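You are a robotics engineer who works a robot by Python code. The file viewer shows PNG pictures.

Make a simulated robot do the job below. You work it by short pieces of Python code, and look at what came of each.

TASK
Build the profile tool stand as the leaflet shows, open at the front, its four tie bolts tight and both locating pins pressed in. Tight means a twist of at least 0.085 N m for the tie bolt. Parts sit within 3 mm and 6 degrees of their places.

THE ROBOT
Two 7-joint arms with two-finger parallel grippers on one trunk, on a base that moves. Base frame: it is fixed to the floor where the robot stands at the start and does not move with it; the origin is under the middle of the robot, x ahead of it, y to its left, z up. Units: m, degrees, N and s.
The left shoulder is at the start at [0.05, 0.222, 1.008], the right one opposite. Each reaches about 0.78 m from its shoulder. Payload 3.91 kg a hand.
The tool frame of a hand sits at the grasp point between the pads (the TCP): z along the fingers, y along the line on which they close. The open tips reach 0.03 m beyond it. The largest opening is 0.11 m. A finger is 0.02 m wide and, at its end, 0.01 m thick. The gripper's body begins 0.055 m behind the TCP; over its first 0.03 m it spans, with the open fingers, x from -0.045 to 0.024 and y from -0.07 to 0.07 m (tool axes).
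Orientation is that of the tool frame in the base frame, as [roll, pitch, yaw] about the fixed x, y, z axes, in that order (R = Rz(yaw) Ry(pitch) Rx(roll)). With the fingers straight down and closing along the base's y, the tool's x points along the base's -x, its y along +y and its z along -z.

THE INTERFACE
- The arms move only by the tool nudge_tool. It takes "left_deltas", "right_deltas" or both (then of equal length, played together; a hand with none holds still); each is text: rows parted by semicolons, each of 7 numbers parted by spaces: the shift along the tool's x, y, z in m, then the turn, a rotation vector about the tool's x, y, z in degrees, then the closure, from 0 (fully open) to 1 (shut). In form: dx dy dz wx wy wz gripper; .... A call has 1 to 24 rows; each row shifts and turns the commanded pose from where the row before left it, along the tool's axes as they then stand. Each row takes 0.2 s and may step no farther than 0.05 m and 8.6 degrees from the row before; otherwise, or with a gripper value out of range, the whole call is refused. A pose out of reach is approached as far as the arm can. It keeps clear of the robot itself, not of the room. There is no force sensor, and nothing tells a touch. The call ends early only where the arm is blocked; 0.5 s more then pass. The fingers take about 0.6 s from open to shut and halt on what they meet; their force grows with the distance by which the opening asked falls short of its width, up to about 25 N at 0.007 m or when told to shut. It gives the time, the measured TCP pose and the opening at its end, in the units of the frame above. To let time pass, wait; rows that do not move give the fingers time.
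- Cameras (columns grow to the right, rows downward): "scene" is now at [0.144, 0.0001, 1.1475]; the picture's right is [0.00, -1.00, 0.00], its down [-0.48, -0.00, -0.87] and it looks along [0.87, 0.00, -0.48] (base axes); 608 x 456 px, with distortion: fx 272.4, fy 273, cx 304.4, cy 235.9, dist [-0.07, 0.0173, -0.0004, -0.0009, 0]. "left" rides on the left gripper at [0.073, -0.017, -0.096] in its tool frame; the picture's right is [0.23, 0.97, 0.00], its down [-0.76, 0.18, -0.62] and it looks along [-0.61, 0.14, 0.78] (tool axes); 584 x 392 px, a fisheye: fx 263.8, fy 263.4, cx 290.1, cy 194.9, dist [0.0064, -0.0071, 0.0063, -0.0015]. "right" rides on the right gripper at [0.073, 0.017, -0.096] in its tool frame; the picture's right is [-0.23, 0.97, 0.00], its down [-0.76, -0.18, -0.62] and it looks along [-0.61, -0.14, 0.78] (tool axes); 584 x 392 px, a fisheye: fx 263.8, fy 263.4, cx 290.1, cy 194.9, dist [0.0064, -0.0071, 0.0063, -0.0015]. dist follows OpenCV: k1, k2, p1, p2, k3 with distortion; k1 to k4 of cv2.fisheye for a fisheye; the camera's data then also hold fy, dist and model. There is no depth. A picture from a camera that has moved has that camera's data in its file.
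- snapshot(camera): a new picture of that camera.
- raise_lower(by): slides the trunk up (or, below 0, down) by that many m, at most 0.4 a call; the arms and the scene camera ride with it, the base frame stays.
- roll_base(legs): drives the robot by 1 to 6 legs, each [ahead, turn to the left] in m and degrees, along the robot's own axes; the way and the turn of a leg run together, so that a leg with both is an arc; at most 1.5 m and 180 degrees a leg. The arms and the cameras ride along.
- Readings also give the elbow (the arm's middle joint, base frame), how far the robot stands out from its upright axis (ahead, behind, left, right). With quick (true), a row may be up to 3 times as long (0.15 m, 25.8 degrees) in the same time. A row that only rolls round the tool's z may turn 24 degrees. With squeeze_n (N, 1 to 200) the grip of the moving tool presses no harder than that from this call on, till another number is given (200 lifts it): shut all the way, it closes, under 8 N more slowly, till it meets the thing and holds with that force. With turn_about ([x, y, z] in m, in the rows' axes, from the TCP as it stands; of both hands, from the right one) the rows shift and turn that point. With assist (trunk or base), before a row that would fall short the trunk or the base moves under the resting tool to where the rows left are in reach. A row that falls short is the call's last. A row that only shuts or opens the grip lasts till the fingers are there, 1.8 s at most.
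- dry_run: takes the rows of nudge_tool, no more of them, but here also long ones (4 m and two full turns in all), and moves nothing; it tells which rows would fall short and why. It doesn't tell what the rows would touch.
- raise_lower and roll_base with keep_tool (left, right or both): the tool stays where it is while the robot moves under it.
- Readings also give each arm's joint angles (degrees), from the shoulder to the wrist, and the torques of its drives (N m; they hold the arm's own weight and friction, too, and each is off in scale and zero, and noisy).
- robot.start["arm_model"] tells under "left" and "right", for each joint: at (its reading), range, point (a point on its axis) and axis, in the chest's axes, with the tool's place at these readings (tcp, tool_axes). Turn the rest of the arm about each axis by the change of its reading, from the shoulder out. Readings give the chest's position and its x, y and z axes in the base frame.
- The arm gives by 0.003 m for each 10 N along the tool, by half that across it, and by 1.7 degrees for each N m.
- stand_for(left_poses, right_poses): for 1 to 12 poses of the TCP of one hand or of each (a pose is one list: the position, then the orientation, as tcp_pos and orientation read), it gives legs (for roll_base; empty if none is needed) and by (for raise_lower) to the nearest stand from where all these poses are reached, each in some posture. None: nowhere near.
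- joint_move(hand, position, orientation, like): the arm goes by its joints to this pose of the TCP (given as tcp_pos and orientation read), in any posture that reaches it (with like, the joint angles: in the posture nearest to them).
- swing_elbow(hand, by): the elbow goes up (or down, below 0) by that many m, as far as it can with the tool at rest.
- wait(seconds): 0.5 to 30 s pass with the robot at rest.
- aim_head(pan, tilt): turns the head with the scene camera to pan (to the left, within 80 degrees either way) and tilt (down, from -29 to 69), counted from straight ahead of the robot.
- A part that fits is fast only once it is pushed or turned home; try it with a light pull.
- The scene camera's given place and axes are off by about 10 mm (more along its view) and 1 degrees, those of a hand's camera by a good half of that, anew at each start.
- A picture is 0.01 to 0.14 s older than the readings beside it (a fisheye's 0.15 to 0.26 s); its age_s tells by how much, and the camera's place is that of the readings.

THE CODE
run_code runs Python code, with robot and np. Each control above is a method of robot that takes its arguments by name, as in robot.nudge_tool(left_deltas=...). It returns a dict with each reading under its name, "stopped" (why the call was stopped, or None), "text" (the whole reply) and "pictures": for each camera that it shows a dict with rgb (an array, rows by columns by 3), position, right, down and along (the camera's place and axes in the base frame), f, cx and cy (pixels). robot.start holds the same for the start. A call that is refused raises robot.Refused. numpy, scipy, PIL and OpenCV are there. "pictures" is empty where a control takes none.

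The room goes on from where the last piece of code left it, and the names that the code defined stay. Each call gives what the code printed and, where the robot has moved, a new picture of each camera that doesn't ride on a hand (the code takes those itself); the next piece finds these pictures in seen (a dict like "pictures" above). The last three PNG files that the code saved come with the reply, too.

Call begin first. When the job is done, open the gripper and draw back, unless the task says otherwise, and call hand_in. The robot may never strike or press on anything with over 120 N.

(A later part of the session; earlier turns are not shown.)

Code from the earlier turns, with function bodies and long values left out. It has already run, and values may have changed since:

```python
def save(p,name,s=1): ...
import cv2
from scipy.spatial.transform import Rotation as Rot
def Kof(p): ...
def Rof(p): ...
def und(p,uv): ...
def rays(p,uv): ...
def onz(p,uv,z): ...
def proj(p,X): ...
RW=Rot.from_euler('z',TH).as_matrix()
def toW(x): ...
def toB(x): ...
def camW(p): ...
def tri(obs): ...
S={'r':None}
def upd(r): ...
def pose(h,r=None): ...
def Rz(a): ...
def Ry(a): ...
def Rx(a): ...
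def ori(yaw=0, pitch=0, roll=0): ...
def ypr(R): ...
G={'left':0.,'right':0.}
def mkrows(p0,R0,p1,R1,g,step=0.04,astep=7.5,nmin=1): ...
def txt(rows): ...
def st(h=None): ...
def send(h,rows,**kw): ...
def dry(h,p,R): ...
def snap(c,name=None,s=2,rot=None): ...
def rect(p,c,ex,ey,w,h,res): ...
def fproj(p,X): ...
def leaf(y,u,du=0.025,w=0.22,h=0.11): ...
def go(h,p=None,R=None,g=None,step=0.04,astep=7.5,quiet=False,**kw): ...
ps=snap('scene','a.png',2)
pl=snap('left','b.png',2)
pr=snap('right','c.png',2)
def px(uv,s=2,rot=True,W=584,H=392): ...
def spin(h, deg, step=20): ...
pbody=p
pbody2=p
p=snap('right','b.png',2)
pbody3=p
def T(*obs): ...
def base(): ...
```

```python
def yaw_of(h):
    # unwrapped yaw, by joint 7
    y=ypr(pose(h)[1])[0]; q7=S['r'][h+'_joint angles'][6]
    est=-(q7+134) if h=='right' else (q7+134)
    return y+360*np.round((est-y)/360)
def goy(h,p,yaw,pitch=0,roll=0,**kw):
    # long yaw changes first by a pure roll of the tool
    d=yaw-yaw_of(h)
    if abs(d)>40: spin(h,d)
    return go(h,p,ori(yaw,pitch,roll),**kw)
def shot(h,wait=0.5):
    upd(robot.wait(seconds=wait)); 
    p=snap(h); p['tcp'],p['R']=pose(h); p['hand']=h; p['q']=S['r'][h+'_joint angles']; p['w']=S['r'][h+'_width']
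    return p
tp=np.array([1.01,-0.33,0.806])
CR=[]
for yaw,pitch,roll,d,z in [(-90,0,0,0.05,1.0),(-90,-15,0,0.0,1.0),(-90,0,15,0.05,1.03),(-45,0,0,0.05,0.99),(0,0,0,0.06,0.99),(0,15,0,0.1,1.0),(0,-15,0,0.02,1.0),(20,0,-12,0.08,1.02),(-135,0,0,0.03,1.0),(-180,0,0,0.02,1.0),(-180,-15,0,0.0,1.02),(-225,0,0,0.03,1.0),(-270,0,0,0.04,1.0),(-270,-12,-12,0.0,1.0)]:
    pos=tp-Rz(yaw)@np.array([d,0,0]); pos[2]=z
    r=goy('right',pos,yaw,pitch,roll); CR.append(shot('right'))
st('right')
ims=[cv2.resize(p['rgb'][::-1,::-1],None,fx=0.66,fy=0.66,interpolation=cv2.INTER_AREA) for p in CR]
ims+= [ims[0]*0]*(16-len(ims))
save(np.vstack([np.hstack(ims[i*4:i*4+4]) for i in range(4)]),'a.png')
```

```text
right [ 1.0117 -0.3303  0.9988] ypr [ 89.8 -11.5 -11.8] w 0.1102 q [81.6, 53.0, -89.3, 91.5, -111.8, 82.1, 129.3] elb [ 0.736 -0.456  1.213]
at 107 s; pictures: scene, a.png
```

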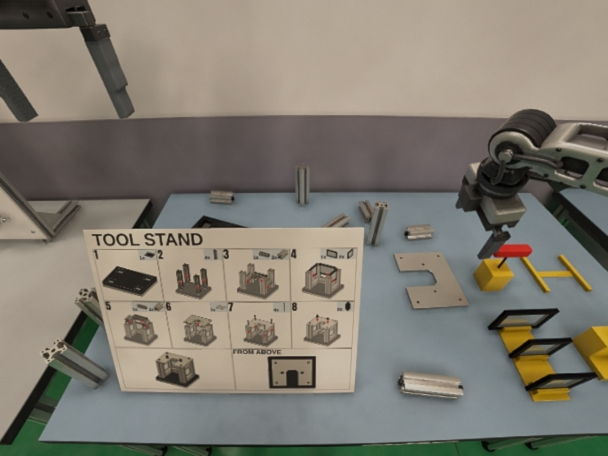

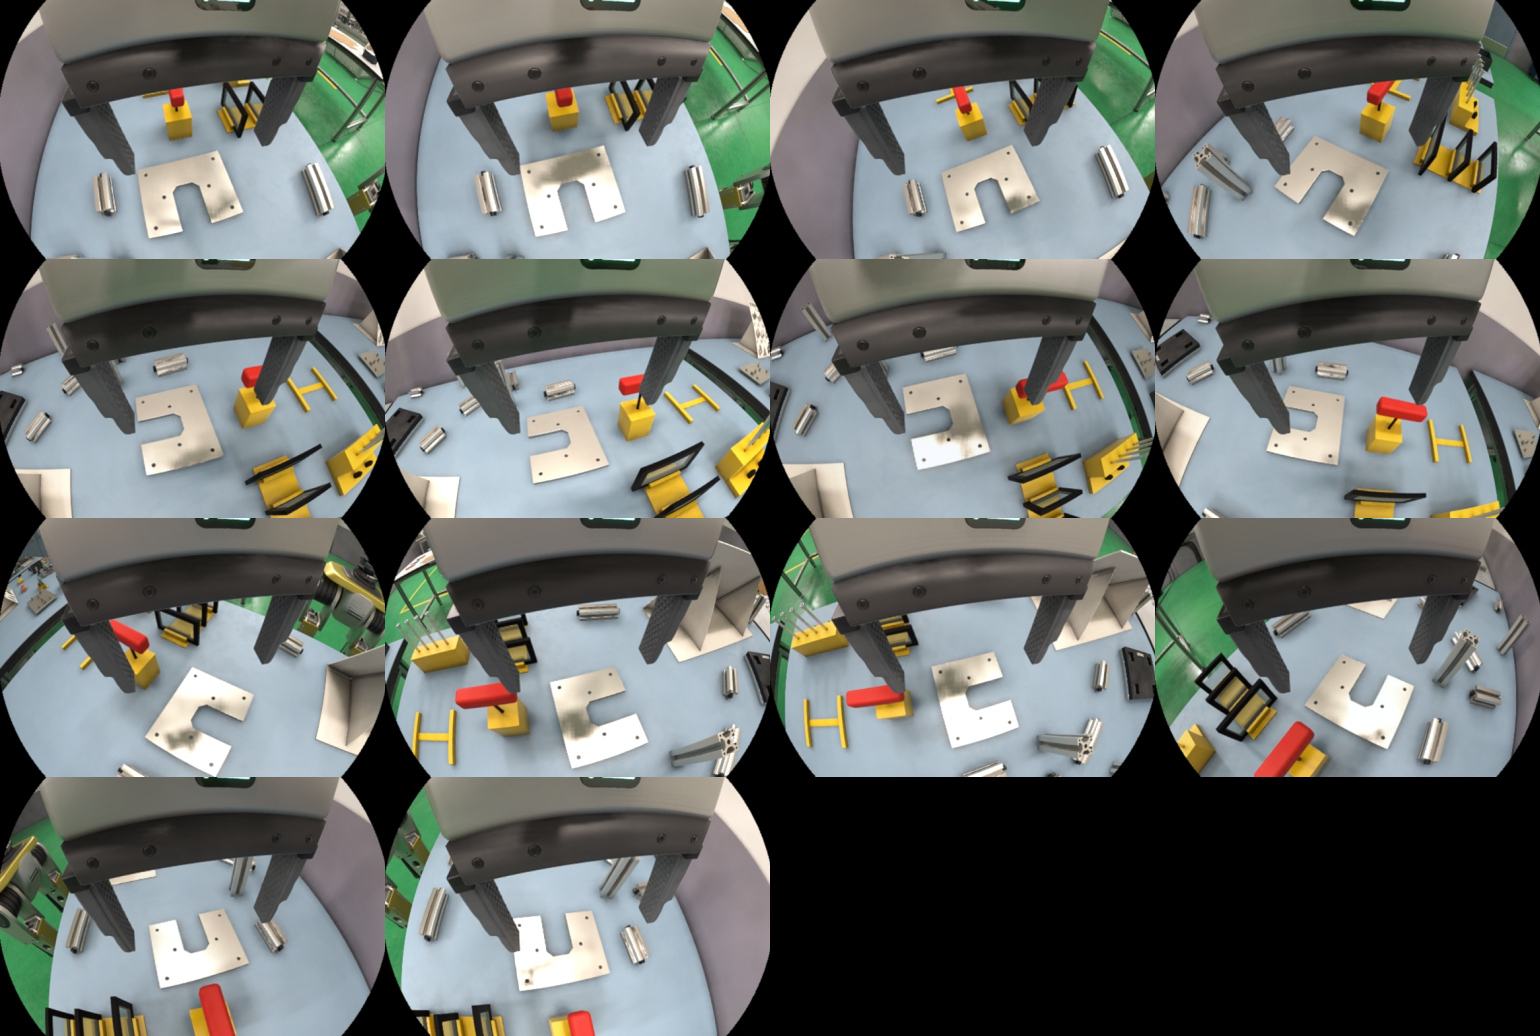

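```python
def top(p,c,w=0.24,res=0.0005,h=None):
    # up = +X, right = -Y
    return rect(p,c,[0,-1,0],[-1,0,0],w,h or w,res)
def t2w(uv,c,w=0.24,res=0.0005,h=None):
    h=h or w; nx,ny=int(w/res),int(h/res); uv=np.array(uv,float).reshape(-1,2)
    return np.array(c)+np.c_[-(uv[:,1]-ny/2+.5)*res,-(uv[:,0]-nx/2+.5)*res,np.zeros(len(uv))]
def mosaic(ims,n):
    ims=list(ims)+[ims[0]*0]*((-len(ims))%n)
    return np.vstack([np.hstack(ims[i:i+n]) for i in range(0,len(ims),n)])
save(mosaic([top(p,tp,0.22,0.0007) for p in CR],5),'a.png')
# camera data against TCP readings
for p in CR[:5]: print(p['R'].T@(p['position']-p['tcp']), p['R'].T@p['along'],p['R'].T@p['right'])
```

```text
[ 0.072   0.0159 -0.0945] [-0.6076 -0.1418  0.7815] [-0.2279  0.9737 -0.0004]
[ 0.0746  0.0166 -0.0954] [-0.6063 -0.1411  0.7826] [-0.2276  0.9738 -0.0008]
[ 0.0719  0.0153 -0.0951] [-0.6038 -0.1396  0.7848] [-0.2242  0.9746  0.0007]
[ 0.0725  0.0163 -0.0959] [-0.6078 -0.1382  0.7819] [-0.2244  0.9744 -0.0022]
[ 0.0711  0.0168 -0.0958] [-0.6052 -0.1398  0.7837] [-0.2269  0.9739 -0.0014]
at 107 s; pictures: a.png
```

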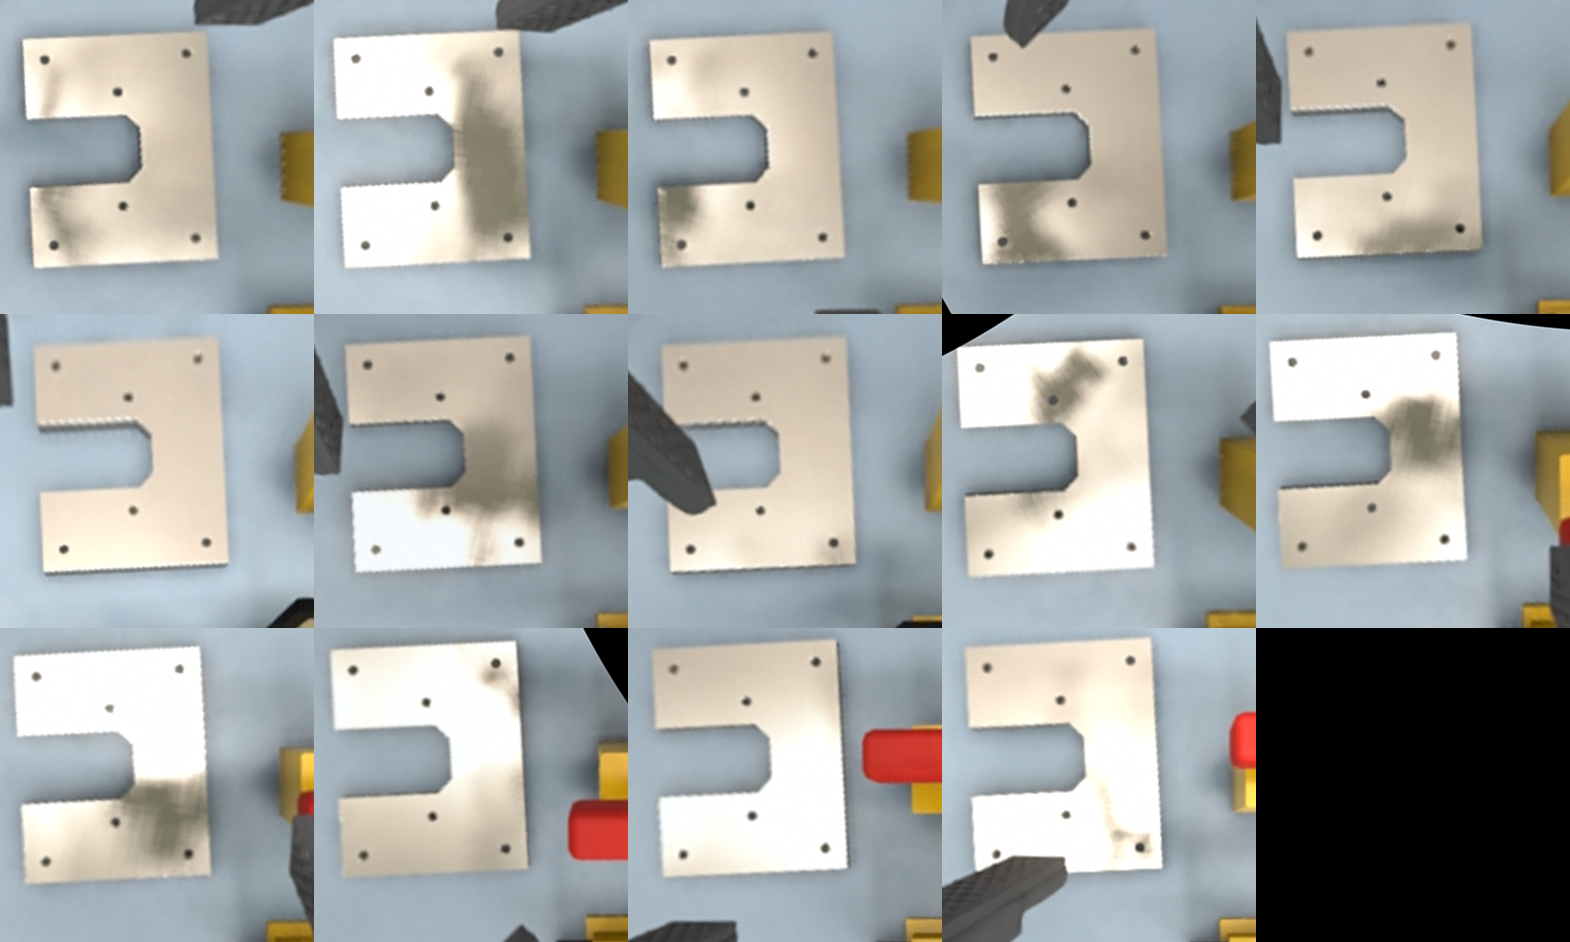

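```python
from scipy.optimize import least_squares
from scipy import ndimage as ndi
def blobs(p,c,w,res,rad,dark=True):
    im=top(p,c,w,res).astype(np.float32).mean(2)
    s=rad/res/1.4
    L=ndi.gaussian_laplace(im,s)*s*s*(1 if dark else -1)
    return im,L
def peak(L,uv,r):
    u,v=int(round(uv[0])),int(round(uv[1])); sub=L[max(v-r,1):v+r+1,max(u-r,1):u+r+1]
    j,i=np.unravel_index(np.argmax(sub),sub.shape); j+=max(v-r,1); i+=max(u-r,1)
    dx=0.5*(L[j,i-1]-L[j,i+1])/(L[j,i-1]-2*L[j,i]+L[j,i+1]); dy=0.5*(L[j-1,i]-L[j+1,i])/(L[j-1,i]-2*L[j,i]+L[j+1,i])
    return np.array([i+dx,j+dy]),L[j,i]
h0=np.array([(45,60),(186,53),(118,92),(123,206),(54,245),(196,238)],float)
H0=t2w(h0,tp,0.22,0.0007)
obs=[]
for k,p in enumerate(CR):
    im,L=blobs(p,tp,0.24,0.0004,0.003)
    g=np.c_[-(H0[:,1]-tp[1])/0.0004+300,-(H0[:,0]-tp[0])/0.0004+300]
    # common shift
    best=max(((sum(min(L[int(y+dy),int(x+dx)],40) for x,y in g),dx,dy) for dx in range(-30,31) for dy in range(-30,31)))
    for j,q in enumerate(g+best[1:]):
        uv,val=peak(L,q,7)
        if val>20 and not (k==13 and j==4): obs.append((k,j,fproj(p,t2w(uv,tp,0.24,0.0004))[0]))
print(len(obs))
def orth(R):
    U,_,V=np.linalg.svd(R); return U@V
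NOM={}
for h,sg in(('right',1),('left',-1)):
    p=robot.start['pictures'][h]
NOM['right']=(np.array([0.073,0.017,-0.096]),orth(np.mean([p['R'].T@Rof(p) for p in CR],0)))
def withcal(p,x,src='cam'):
    q=dict(p)
    if src=='cam': Rc=orth(Rof(p)); c=np.array(p['position'])
    else: Rc=p['R']@NOM[p['hand']][1]; c=p['tcp']+p['R']@NOM[p['hand']][0]
    q['position']=c+Rc@x[:3]; Rn=Rc@Rot.from_rotvec(x[3:6]).as_matrix()
    q['right'],q['down'],q['along']=Rn.T
    return q
def fit(pics,obs,P0,src):
    def f(x):
        P=x[6:].reshape(-1,3); c=[withcal(p,x,src) for p in pics]
        return np.concatenate([fproj(c[k],P[j])[0]-uv for k,j,uv in obs])
    s=least_squares(f,np.r_[np.zeros(6),P0.ravel()],loss='soft_l1',f_scale=0.5,x_scale=0.001)
    return s
for src in('cam','tcp'):
    s=fit(CR,obs,H0,src); print(src,'rms px',np.sqrt(np.mean(s.fun**2)),s.x[:3]*1000,np.degrees(s.x[3:6])); print(s.x[6:].reshape(-1,3))
    res=s.fun.reshape(-1,2); ks=np.array([o[0] for o in obs]); print(np.round([res[ks==k].mean(0) for k in range(len(CR))],2).T)
```

```text
83
cam rms px 0.4698300326448573 [ 2.1964 -3.4741  1.8964] [-0.574  0.539  0.787]
[[ 1.0841 -0.2536  0.8087]
 [ 1.0884 -0.3518  0.8083]
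 [ 1.0616 -0.3037  0.8088]
 [ 0.9831 -0.3069  0.8084]
 [ 0.9564 -0.2589  0.8086]
 [ 0.9605 -0.3571  0.8083]]
[[ 0.72  0.55  0.13  0.18 -0.71  0.37 -0.24  0.03 -0.26 -0.43 -0.42  0.14 -0.32  0.39]
 [-0.32  0.53  0.02 -0.2   0.06 -0.24 -0.59  1.26  0.5   0.49 -0.05  0.11 -0.32 -0.62]]
tcp rms px 0.51729893434725 [ 5.3344 -1.7926 -4.3406] [-0.5106 -0.1348  1.0471]
[[ 1.0872 -0.252   0.807 ]
 [ 1.0904 -0.3531  0.8065]
 [ 1.0634 -0.3033  0.8072]
 [ 0.9827 -0.3059  0.8069]
 [ 0.9559 -0.2563  0.8073]
 [ 0.9591 -0.3573  0.807 ]]
[[-0.12  0.03  0.16  0.43 -0.25 -0.02 -0.29  0.06  0.17 -0.09  0.06  0.95 -0.81 -0.1 ]
 [ 0.28 -1.03 -0.13 -0.03  0.46 -1.08 -0.06 -0.23  0.22 -1.15  0.6   0.44  0.69 -0.14]]
at 107 s; pictures: none, as the robot has not moved
```

```python
def withcal(p,x,src='avg'):
    q=dict(p); R1=orth(Rof(p)); c1=np.array(p['position'])
    R2=p['R']@NOM[p['hand']][1]; c2=p['tcp']+p['R']@NOM[p['hand']][0]
    Rc,c={'cam':(R1,c1),'tcp':(R2,c2),'avg':(orth(R1+R2),(c1+c2)/2)}[src]
    q['position']=c+Rc@x[:3]; Rn=Rc@Rot.from_rotvec(x[3:6]).as_matrix()
    q['right'],q['down'],q['along']=Rn.T
    return q
s=fit(CR,obs,H0,'avg'); print('rms px',np.sqrt(np.mean(s.fun**2)),s.x[:3]*1000,np.degrees(s.x[3:6])); HP=s.x[6:].reshape(-1,3); print(HP)
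CAL={'right':s.x[:6].copy(),'left':np.zeros(6)}
goy('right',[1.0,-0.30,1.0],-90)
go('right',[1.02,-0.30,0.90],ori(-90))
def holes(p,P,rad=0.003,win=0.004):
    out=[]
    for X in P:
        im,L=blobs(p,X,0.03,0.0002,rad); uv,val=peak(L,(75,75),int(win/0.0002)); out.append(np.r_[t2w(uv,X,0.03,0.0002)[0],val])
    return np.array(out)
TS=[shot('right')]; cmd=[np.zeros(3)]
for d in [(0,0,0),(1,0,0),(1,0,0),(1,0,0),(-1,0,0),(-1,0,0),(-1,0,0),(0,1,0),(0,1,0),(0,-1,0),(0,-1,0),(0.3,0,0),(0.3,0,0),(0.3,0,0),(0,0,10),(0,0,-10),(20,20,0),(-20,-20,0)]:
    d=np.array(d)*0.001
    send('right',[[*(ori(-90).T@d),0,0,0,0]]); TS.append(shot('right')); cmd.append(cmd[-1]+d)
ref=withcal(TS[0],CAL['right'])
h00=holes(ref,HP)
for p,c in zip(TS,cmd):
    q=dict(ref); q['rgb']=p['rgb']; q['position']=ref['position']+c
    hh=holes(q,h00[:,:3]); e=-(hh-h00)[[1,2,3,5],:2].mean(0)*1000
    print(c*1000,'vision err',np.round(e,2),'tcp err',np.round((p['tcp']-TS[0]['tcp']-c)*1000,1),'cam err',np.round((p['position']-TS[0]['position']-c)*1000,1),np.round(ypr(p['R']),1))
save(TS[0]['rgb'][::-1,::-1].copy(),'a.png',2)
```

```text
rms px 0.3383686405592364 [ 4.1542 -3.3384 -1.9626] [-0.668   0.0966  1.0261]
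[[ 1.086  -0.2528  0.8075]
 [ 1.0896 -0.3527  0.807 ]
 [ 1.0627 -0.3036  0.8076]
 [ 0.9828 -0.3063  0.8072]
 [ 0.9561 -0.2573  0.8074]
 [ 0.9595 -0.3572  0.8071]]
[0. 0. 0.] vision err [-0.01 -0.  ] tcp err [0. 0. 0.] cam err [0. 0. 0.] [-90.1  -0.   -0.1]
[0. 0. 0.] vision err [-0.03 -0.17] tcp err [-0.1 -0.1  0.1] cam err [-0.  -0.1  0. ] [-90.1  -0.   -0.1]
[1. 0. 0.] vision err [-0.03  1.14] tcp err [0.4 0.4 0.2] cam err [-0.6  1.4 -1.1] [-90.1  -0.   -0.1]
[2. 0. 0.] vision err [-0.22  0.4 ] tcp err [-0.4  1.2  1.3] cam err [-1.7 -0.7  0.2] [-90.1  -0.   -0.1]
[3. 0. 0.] vision err [-1.21  0.55] tcp err [-1.4  1.3  1.2] cam err [-2.7 -0.6  0.2] [-90.1  -0.   -0.1]
[2. 0. 0.] vision err [-0.23  0.47] tcp err [-0.4  1.3  1.2] cam err [-1.7 -0.7  0.2] [-90.1  -0.   -0.1]
[1. 0. 0.] vision err [-0.21  0.34] tcp err [0.2 0.9 1.3] cam err [-1.7  1.8  0. ] [-90.1  -0.   -0.1]
[0. 0. 0.] vision err [-0.08  0.36] tcp err [-0.3  1.2  1.8] cam err [-0.6  0.5  0.1] [-90.1  -0.   -0.1]
[0. 1. 0.] vision err [-0.04  0.25] tcp err [1.4 1.2 0.5] cam err [-1.3  0.6 -0.6] [-90.1  -0.   -0.1]
[0. 2. 0.] vision err [-1.15  0.36] tcp err [0.2 0.7 1.3] cam err [-2.1  0.7  0. ] [-90.1  -0.   -0.1]
[0. 1. 0.] vision err [-1.3   0.19] tcp err [-1.3  0.6  0.8] cam err [-2.7 -0.1 -1. ] [-90.1  -0.   -0.1]
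[0. 0. 0.] vision err [-1.25  1.23] tcp err [ 0.1 -0.2  1.4] cam err [-3.1  0.5  0.4] [-90.1  -0.   -0.1]
[0.3 0.  0. ] vision err [-0.7   0.88] tcp err [-0.4  0.7  0. ] cam err [-2.5  0.2 -0.5] [-90.1  -0.   -0.1]
[0.6 0.  0. ] vision err [-0.94  0.77] tcp err [-0.7  0.6  0. ] cam err [-2.7  0.2 -0.4] [-90.1  -0.   -0.1]
[0.9 0.  0. ] vision err [-1.27  0.8 ] tcp err [-1.1  0.6  0. ] cam err [-3.   0.2 -0.4] [-90.1  -0.   -0.1]
[ 0.9  0.  10. ] vision err [-1.37  1.4 ] tcp err [-1.3  2.4 -0.7] cam err [-2.6  0.6 -0.6] [-90.1  -0.   -0.1]
[0.9 0.  0. ] vision err [-1.05  0.87] tcp err [-1.   0.9  0.1] cam err [-0.4  1.1  0.1] [-90.1  -0.   -0.1]
[20.9 20.   0. ] vision err [-1.34  1.14] tcp err [-1.1  1.9  1.9] cam err [-2.6  1.5  0. ] [-90.1  -0.   -0.1]
[0.9 0.  0. ] vision err [-2.87 -0.63] tcp err [-1.4  0.9  2.6] cam err [-4.   0.6  0.3] [-90.1  -0.   -0.1]
at 129 s; pictures: scene, a.png
```

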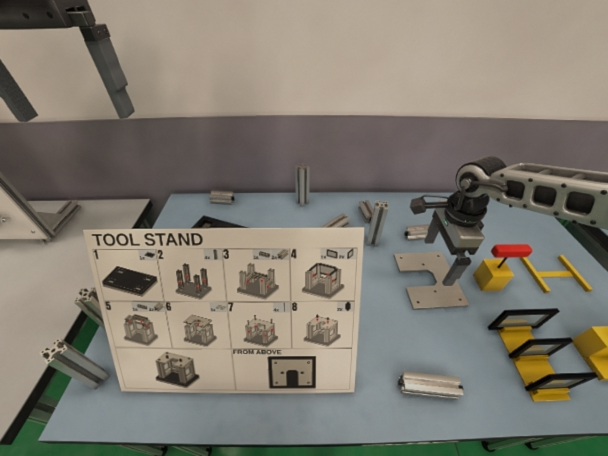

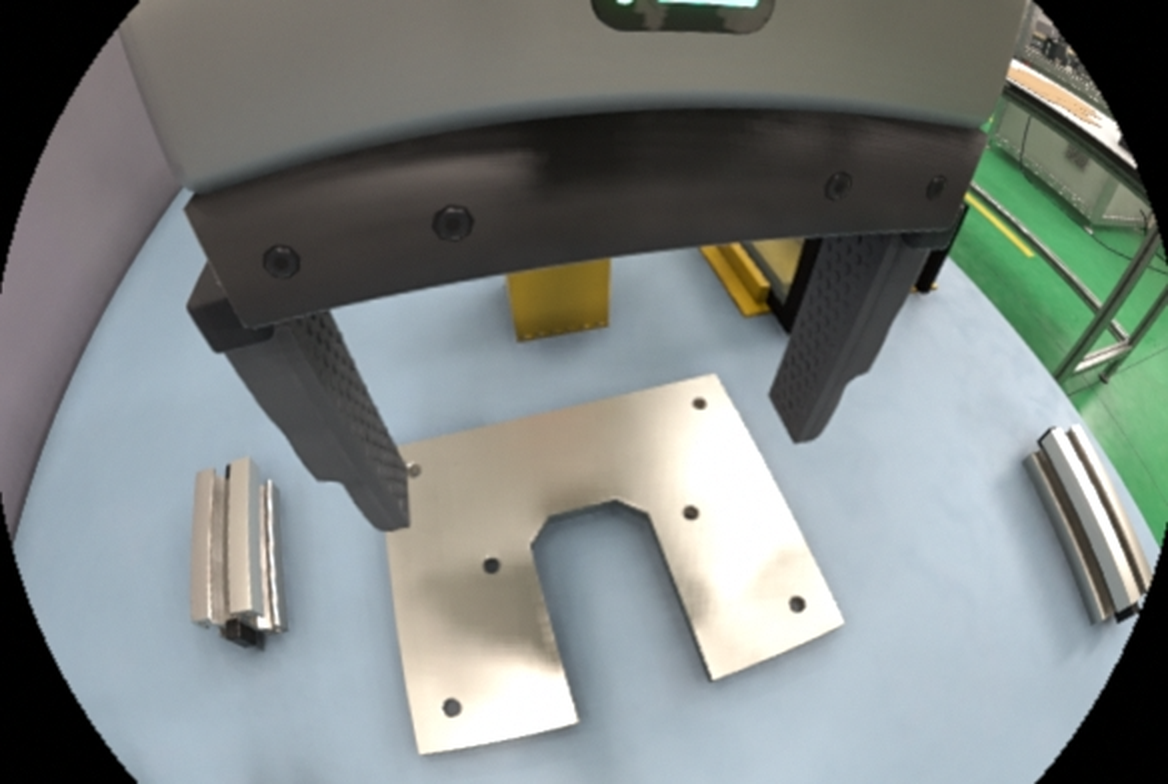

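```python
def cshot(h,name=None,s=2):
    p=withcal(shot(h),CAL[h])
    if name: save(p['rgb'][::-1,::-1].copy(),name,s)
    return p
def view(p,X,w=0.12,n=700):
    # an upright pinhole view towards X, w wide at X
    d=np.array(X)-p['position']; d/=np.linalg.norm(d)
    up=np.array([0,0,1.]) if abs(d[2])<0.95 else np.array([1.,0,0])
    ex=np.cross(d,up); ex/=np.linalg.norm(ex); ey=np.cross(d,ex)
    return rect(p,X,ex,ey,w,w,w/n)
go('right',[1.0,-0.30,0.98],ori(-90))
go('right',[0.80,-0.27,0.98],ori(-90))
goy('right',[0.775,-0.25,0.93],-270)
go('right',[0.775,-0.27,0.875],ori(-270,0)); st('right')
p1=cshot('right','a.png')
save(view(p1,[0.774,-0.26,0.815],0.12),'b.png')
```

```text
right [ 0.7763 -0.2683  0.8751] ypr [90.2 -0.3  0. ] w 0.1102 q [69.5, 68.7, -108.0, 127.9, -120.8, 66.9, 156.3] elb [ 0.659 -0.498  1.189]
at 136 s; pictures: scene, a.png, b.png
```

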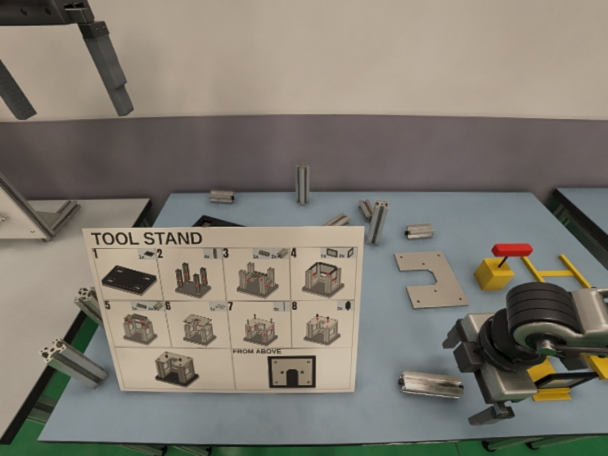

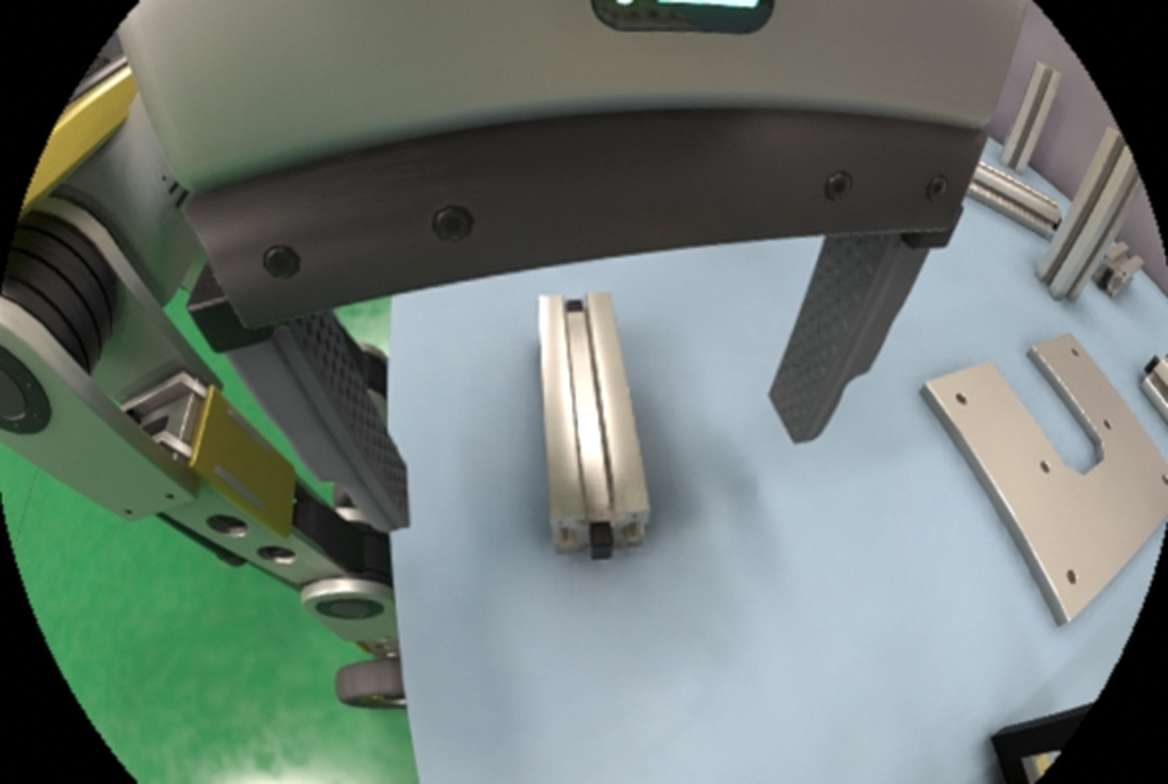

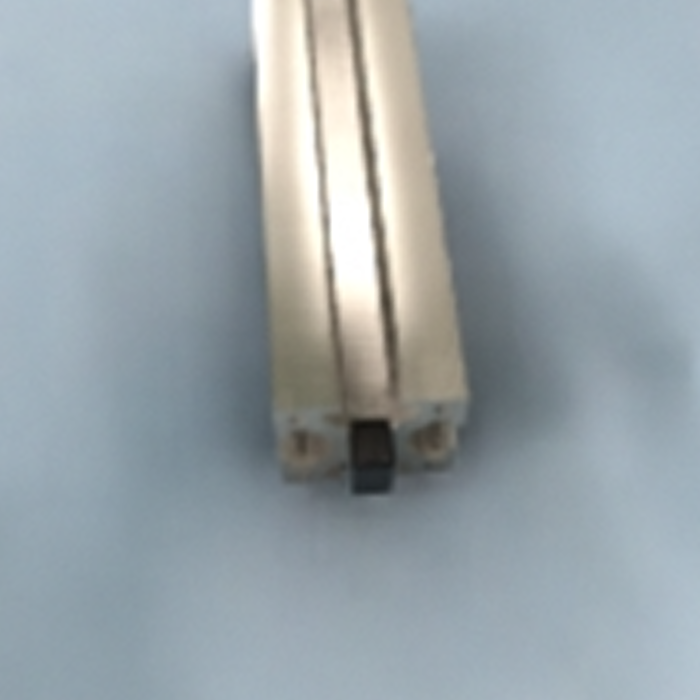

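```python
go('right',[0.80,-0.27,0.93],ori(-270,0))
goy('right',[0.83,-0.27,0.93],-180)
go('right',[0.80,-0.27,0.875],ori(-180,20)); st('right')
p2=cshot('right'); save(view(p2,[0.774,-0.25,0.815],0.14),'a.png')
go('right',[0.83,-0.27,0.95],ori(-180,0))
goy('right',[0.83,-0.27,0.95],-90)
go('right',[0.79,-0.36,0.95],ori(-90,0))
p3=cshot('right','b.png')
go('right',[0.79,-0.36,1.0],ori(-90,0))
goy('right',[0.72,-0.47,0.98],0)
p4=cshot('right','c.png'); st('right')
```

```text
right [ 0.7996 -0.2697  0.8741] ypr [180.   19.8   0. ] w 0.1102 q [76.0, 57.7, -110.6, 108.5, -92.1, 74.2, 50.1] elb [ 0.711 -0.47   1.192]
right [ 0.7214 -0.47    0.9809] ypr [-0.1  0.1 -0.3] w 0.1102 q [84.4, 112.5, -101.5, 124.4, -98.1, 75.0, -167.6] elb [ 0.446 -0.512  1.249]
at 150 s; pictures: scene, a.png, b.png, c.png
```

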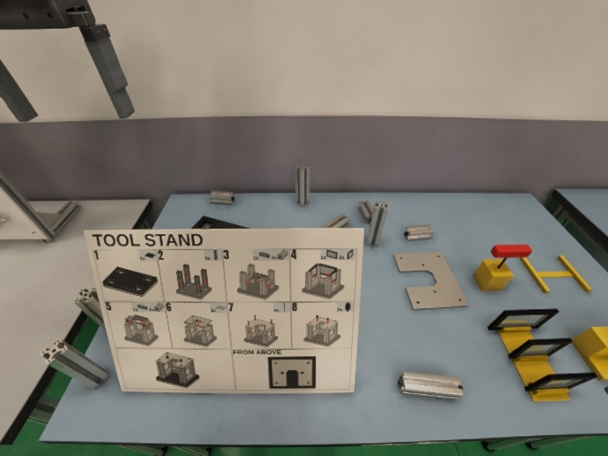

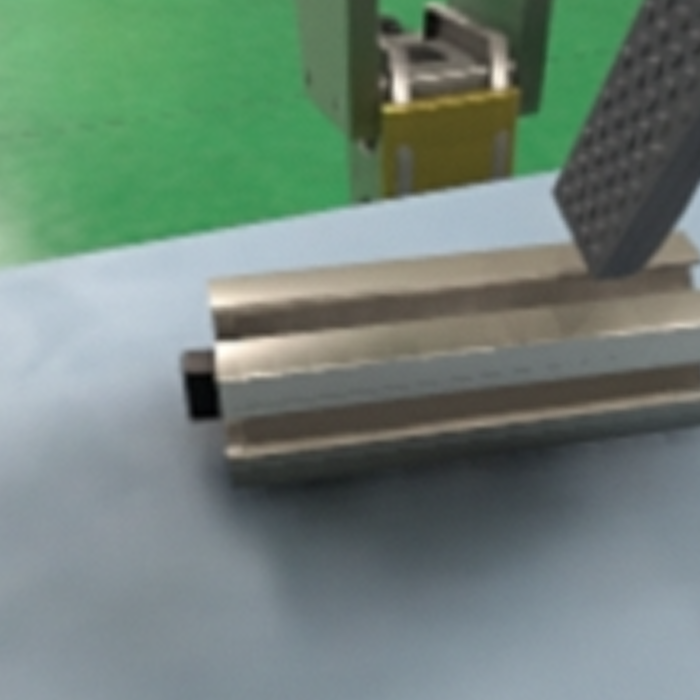

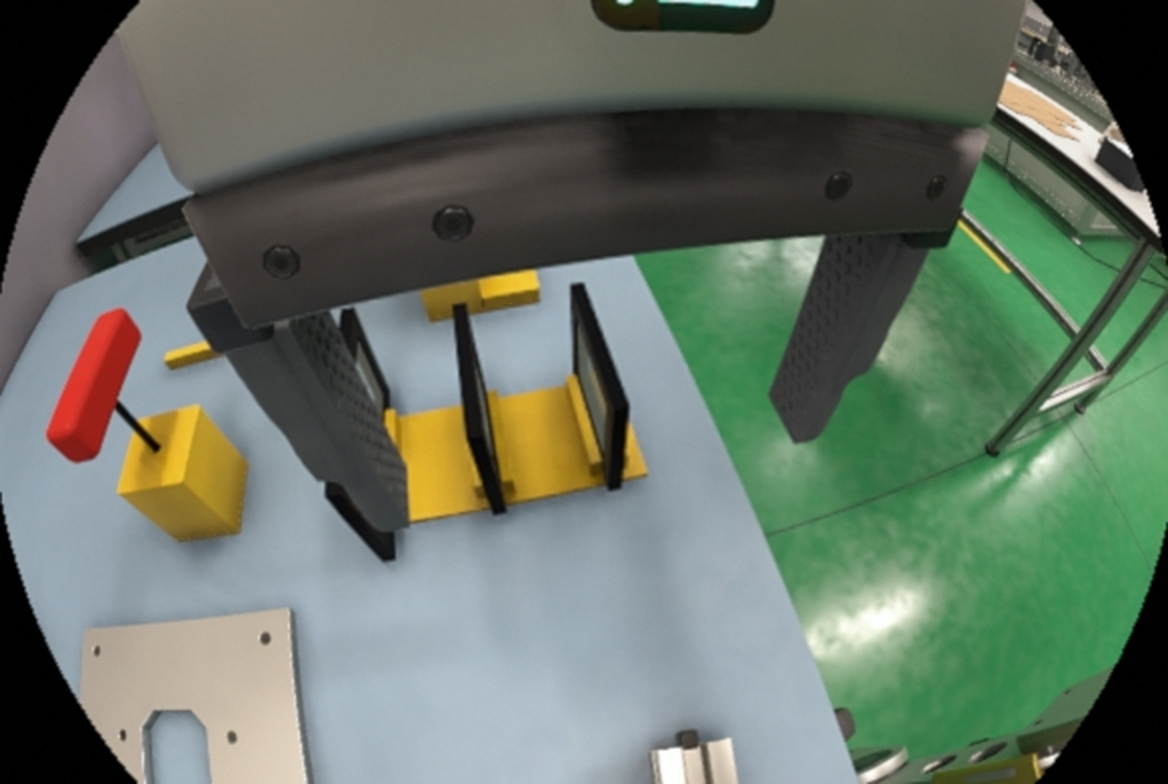

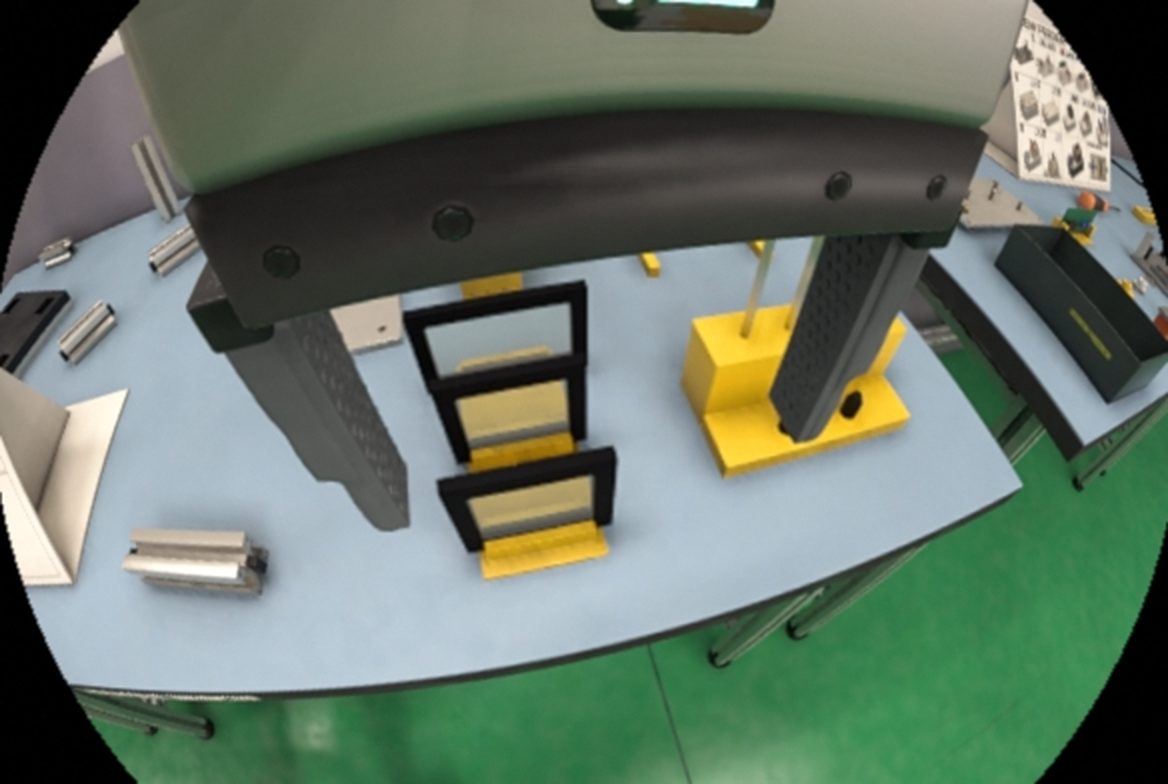

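```python
go('right',[0.70,-0.5,1.03],ori(-10,0))
go('right',[0.72,-0.62,1.03],ori(-15,10)); st('right')
p5=cshot('right','a.png')
go('right',[0.715,-0.62,0.9],ori(-20,15)); st('right')
p6=cshot('right','b.png')
go('right',[0.70,-0.6,1.03],ori(-15,10))
go('right',[0.92,-0.47,1.0],ori(-10,10)); st('right')
p7=cshot('right','c.png')
```

```text
SHORT right [-0.0141  0.0817 -0.0002] 7.6 ['right hand out of reach, approached as far as the arm can: row 2 (row 2: joint 7 at its end (1 is at the shoulder); short by 0.021 m and 2.0 degrees)']
right [ 0.7059 -0.5383  1.0298] ypr [-11.6   3.2  -0.1] w 0.1102 q [82.5, 119.5, -90.4, 115.7, -90.2, 79.0, -172.6] elb [ 0.413 -0.496  1.259]
SHORT right [-0.0061  0.0726  0.1117] 12.6 ['right hand out of reach, approached as far as the arm can: row 1 (row 1: joint 7 at its end (1 is at the shoulder); short by 0.02 m and 2.0 degrees)']
right [ 0.7089 -0.5474  1.0117] ypr [-12.6   4.8  -0.4] w 0.1102 q [72.8, 119.1, -88.7, 114.2, -89.0, 69.3, -172.5] elb [ 0.42  -0.497  1.279]
SHORT right [ 0.01    0.0514 -0.0164] 5.5 ['right hand out of reach, approached as far as the arm can: row 1 (row 1: joint 7 at its end (1 is at the shoulder); short by 0.026 m and 3.0 degrees)']
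right [ 0.9183 -0.4716  1.0011] ypr [-10.    9.8  -0.1] w 0.1102 q [77.0, 80.9, -85.4, 95.9, -97.3, 73.1, -154.2] elb [ 0.607 -0.516  1.232]
at 156 s; pictures: scene, a.png, b.png, c.png
```

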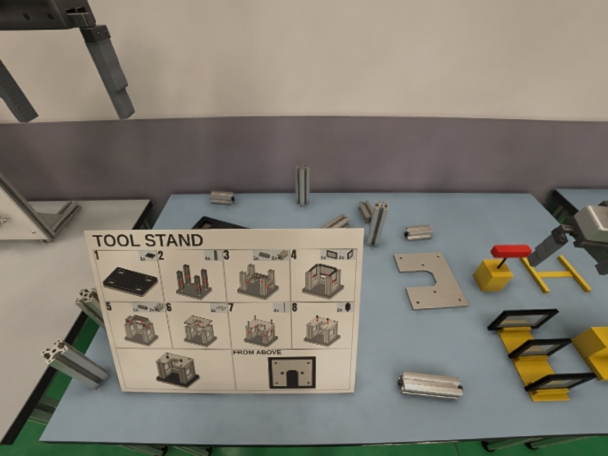

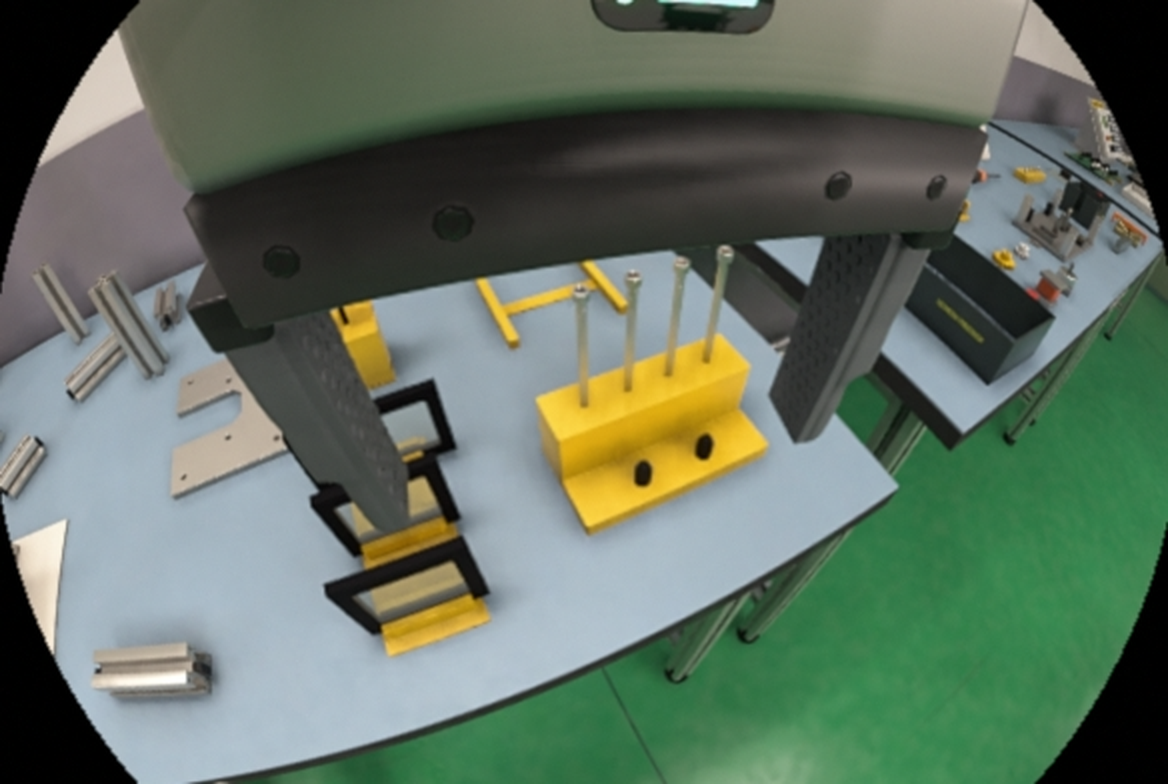

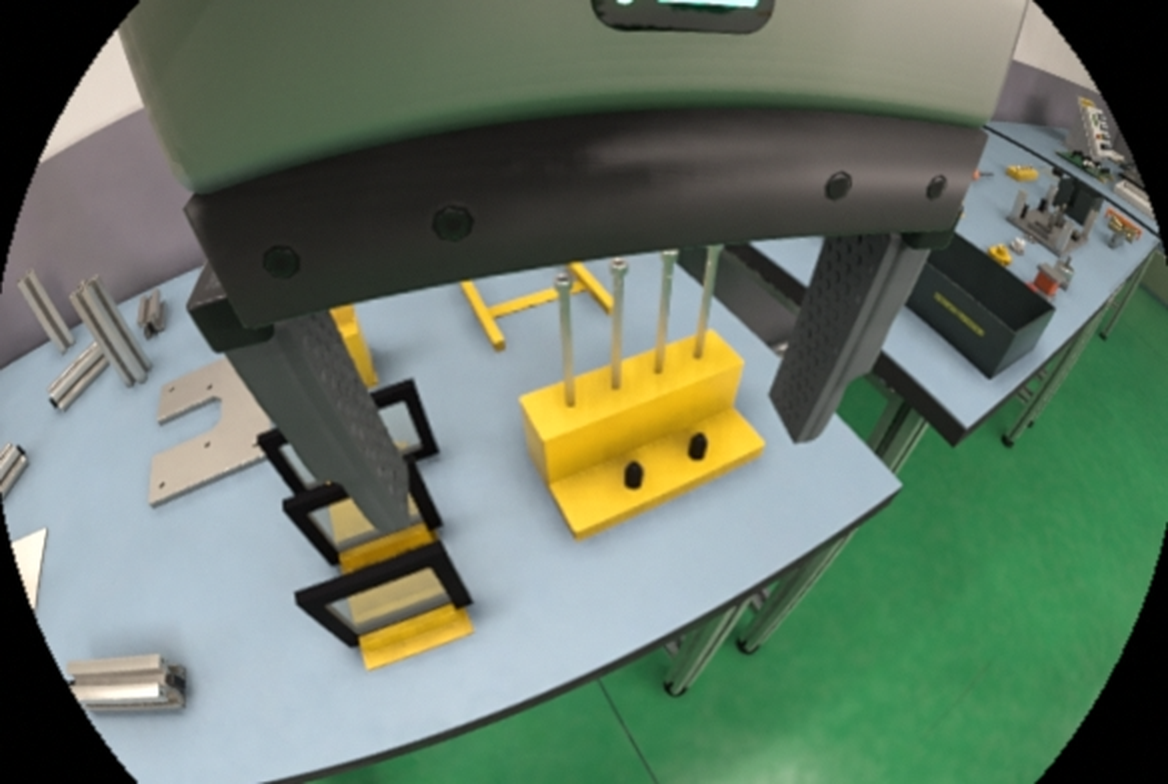

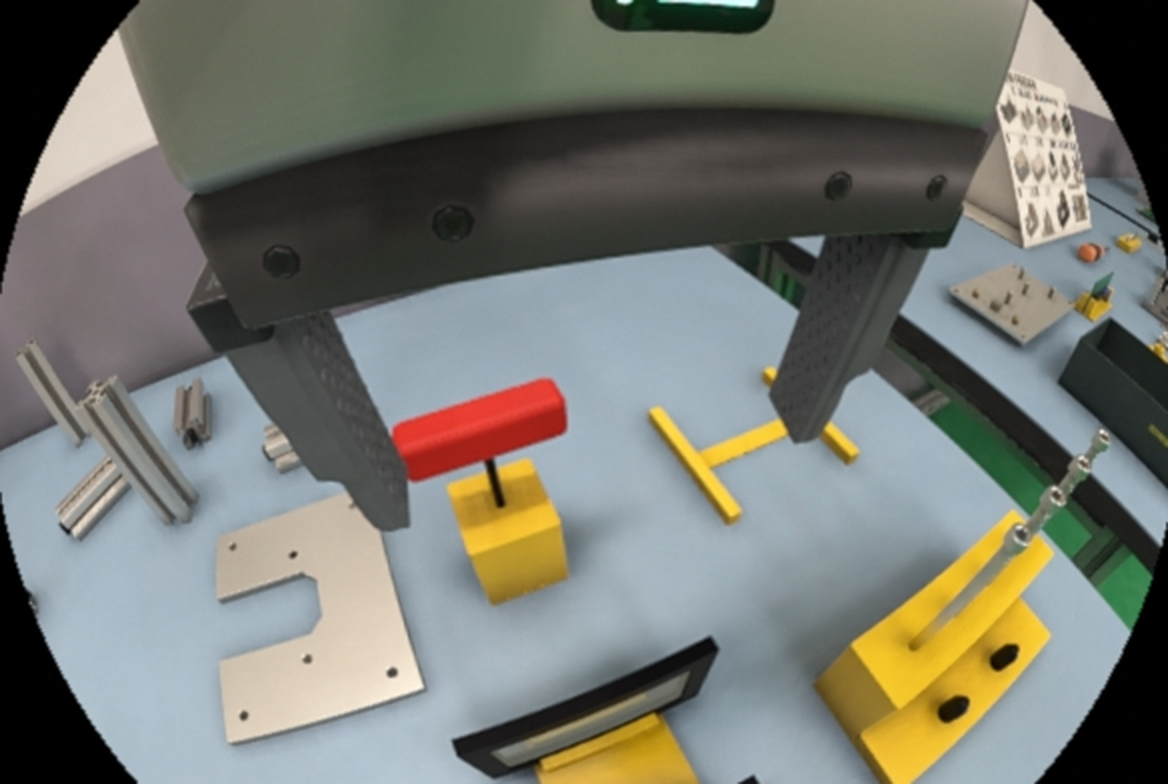

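```python
class Short(Exception): pass
def go(h,p=None,R=None,g=None,step=0.04,astep=7.5,strict=True,tol=0.005,**kw):
    p0,R0=pose(h)
    p=p0 if p is None else np.array(p,float); R=R0 if R is None else R
    if g is not None: G[h]=g
    r=send(h,mkrows(p0,R0,p,R,G[h],step,astep),**kw)
    p1,R1=pose(h); e=p1-p; ae=np.degrees(Rot.from_matrix(R1@R.T).magnitude())
    r['ok']=not(np.linalg.norm(e)>tol or ae>2.5 or r['stopped'])
    if not r['ok']:
        print('SHORT',h,e,round(ae,1),[l[:300] for l in r['text'].split('\n') if 'reach' in l or 'block' in l])
        if strict: st(h); raise Short()
    return r
AM=robot.start['arm_model']
def fk(h,q):
    m=AM[h]; R=np.eye(3); t=np.zeros(3); pts=[]; axes=[]
    for i in range(7):
        a=np.array(m['axis'][i]);a=a/np.linalg.norm(a); c=np.array(m['point'][i])
        pts.append(R@c+t); axes.append(R@a)
        Ri=Rot.from_rotvec(a*np.radians(q[i]-m['at'][i])).as_matrix()
        t=R@(c-Ri@c)+t; R=R@Ri
    return R@np.array(m['tcp'])+t, R@orth(np.array(m['tool_axes']).T), np.array(pts), np.array(axes)
def chest(r=None):
    r=r or S['r']; return toW(r['chest position']), RW.T@orth(np.array(r['chest axes']).T)
def fkW(h,q=None,ch=None):
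    c,Rc=ch or chest(); t,R,pts,ax=fk(h,S['r'][h+'_joint angles'] if q is None else q)
    return c+Rc@t,Rc@R,c+pts@Rc.T,ax@Rc.T
for h in('left','right'):
    t,R,pts,_=fkW(h); print(h,t-pose(h)[0],ypr(R),ypr(pose(h)[1]),pts[3]-toW(S['r'][h+'_elbow']))
go('right',[0.85,-0.40,1.15],ori(-45,0)); go('right',[0.80,-0.30,1.17],ori(-80,0))
go('left',[0.85,0.25,1.22],ori(20,0))
for leg in ([0,-30],[0,-30],[0,-29.5]):
    t=upd(robot.wait(seconds=0.5))['clock']
    r=upd(robot.roll_base(legs=[leg])); print(base(),r['clock']-t,r['stopped'],r['stands out'])
robot.aim_head(pan=80,tilt=45); st()
```

```text
left [ 0.0007 -0.0006  0.0012] [-0.2208 -0.2319 -0.319 ] [-0.2 -0.3 -0.3] [-0.0004 -0.0015  0.0013]
right [0.0007 0.0003 0.001 ] [-10.1755   9.8939  -0.0589] [-10.    9.9  -0.1] [0.0037 0.0009 0.002 ]
[  0.4955  -0.0027 -30.    ] 2.0999999999999943 None [0.4, 0.293, 0.538, 0.571]
[  0.5006  -0.0077 -59.7   ] 2.200000000000017 None [0.4, 0.293, 0.538, 0.571]
[  0.495   -0.0047 -89.4   ] 2.0999999999999943 None [0.4, 0.293, 0.538, 0.571]
left [ 0.7538 -0.3563  1.2203] ypr [-69.    0.3   0. ] w 0.1098 q [124.1, 61.6, -95.8, 115.3, -64.9, 104.6, -103.3] elb [ 0.971 -0.183  1.328]
right [ 0.2036 -0.3141  1.1707] ypr [-169.5   -0.1   -0.1] w 0.1102 q [100.1, 75.8, -73.6, 127.9, -70.9, 108.8, -44.3] elb [-0.012 -0.15   1.265]
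base [ 0.495  -0.0047] -89.4 chest z 1.2411 t 168.5
at 170 s; pictures: scene
```

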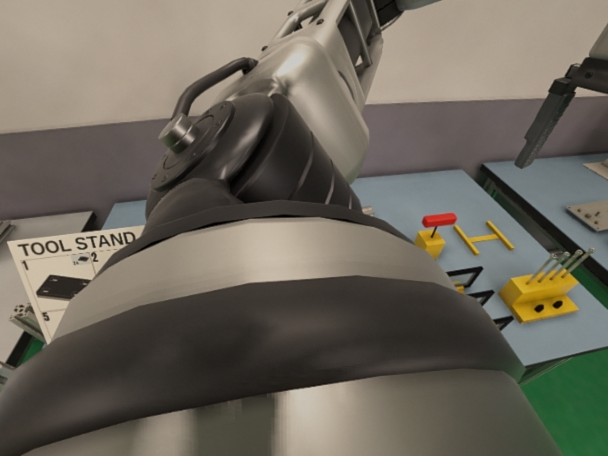

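```python
robot.aim_head(pan=30,tilt=45)
for leg in ([-0.12,0],[-0.1,0]):
    t=upd(robot.wait(seconds=0.5))['clock']
    r=upd(robot.roll_base(legs=[leg])); print(base(),r['clock']-t,r['stopped'])
st()
dry('left',[1.05,0.15,1.2],ori(-20,0))
```

```text
[  0.4939   0.1139 -89.7   ] 1.5 None
[  0.495    0.2137 -89.7   ] 1.4000000000000057 None
left [ 0.7509 -0.1386  1.2206] ypr [-69.2   0.3   0. ] w 0.1098 q [124.1, 61.6, -95.8, 115.3, -64.9, 104.6, -103.3] elb [0.967 0.035 1.328]
right [ 0.202  -0.0969  1.1722] ypr [-169.6   -0.1    0. ] w 0.1102 q [100.2, 75.8, -73.6, 127.9, -70.9, 108.9, -44.3] elb [-0.01   0.069  1.263]
base [0.495  0.2137] -89.7 chest z 1.2407 t 176.0
left hand would fall short: row 1 (row 1: joint 1, 6 at its end (1 is at the shoulder); short by 0.288 m and 34.0 degrees; another posture of the arm reaches the last pose; with assist the robot looks for a place from which the rows are in reach)
at 176 s; pictures: scene
```

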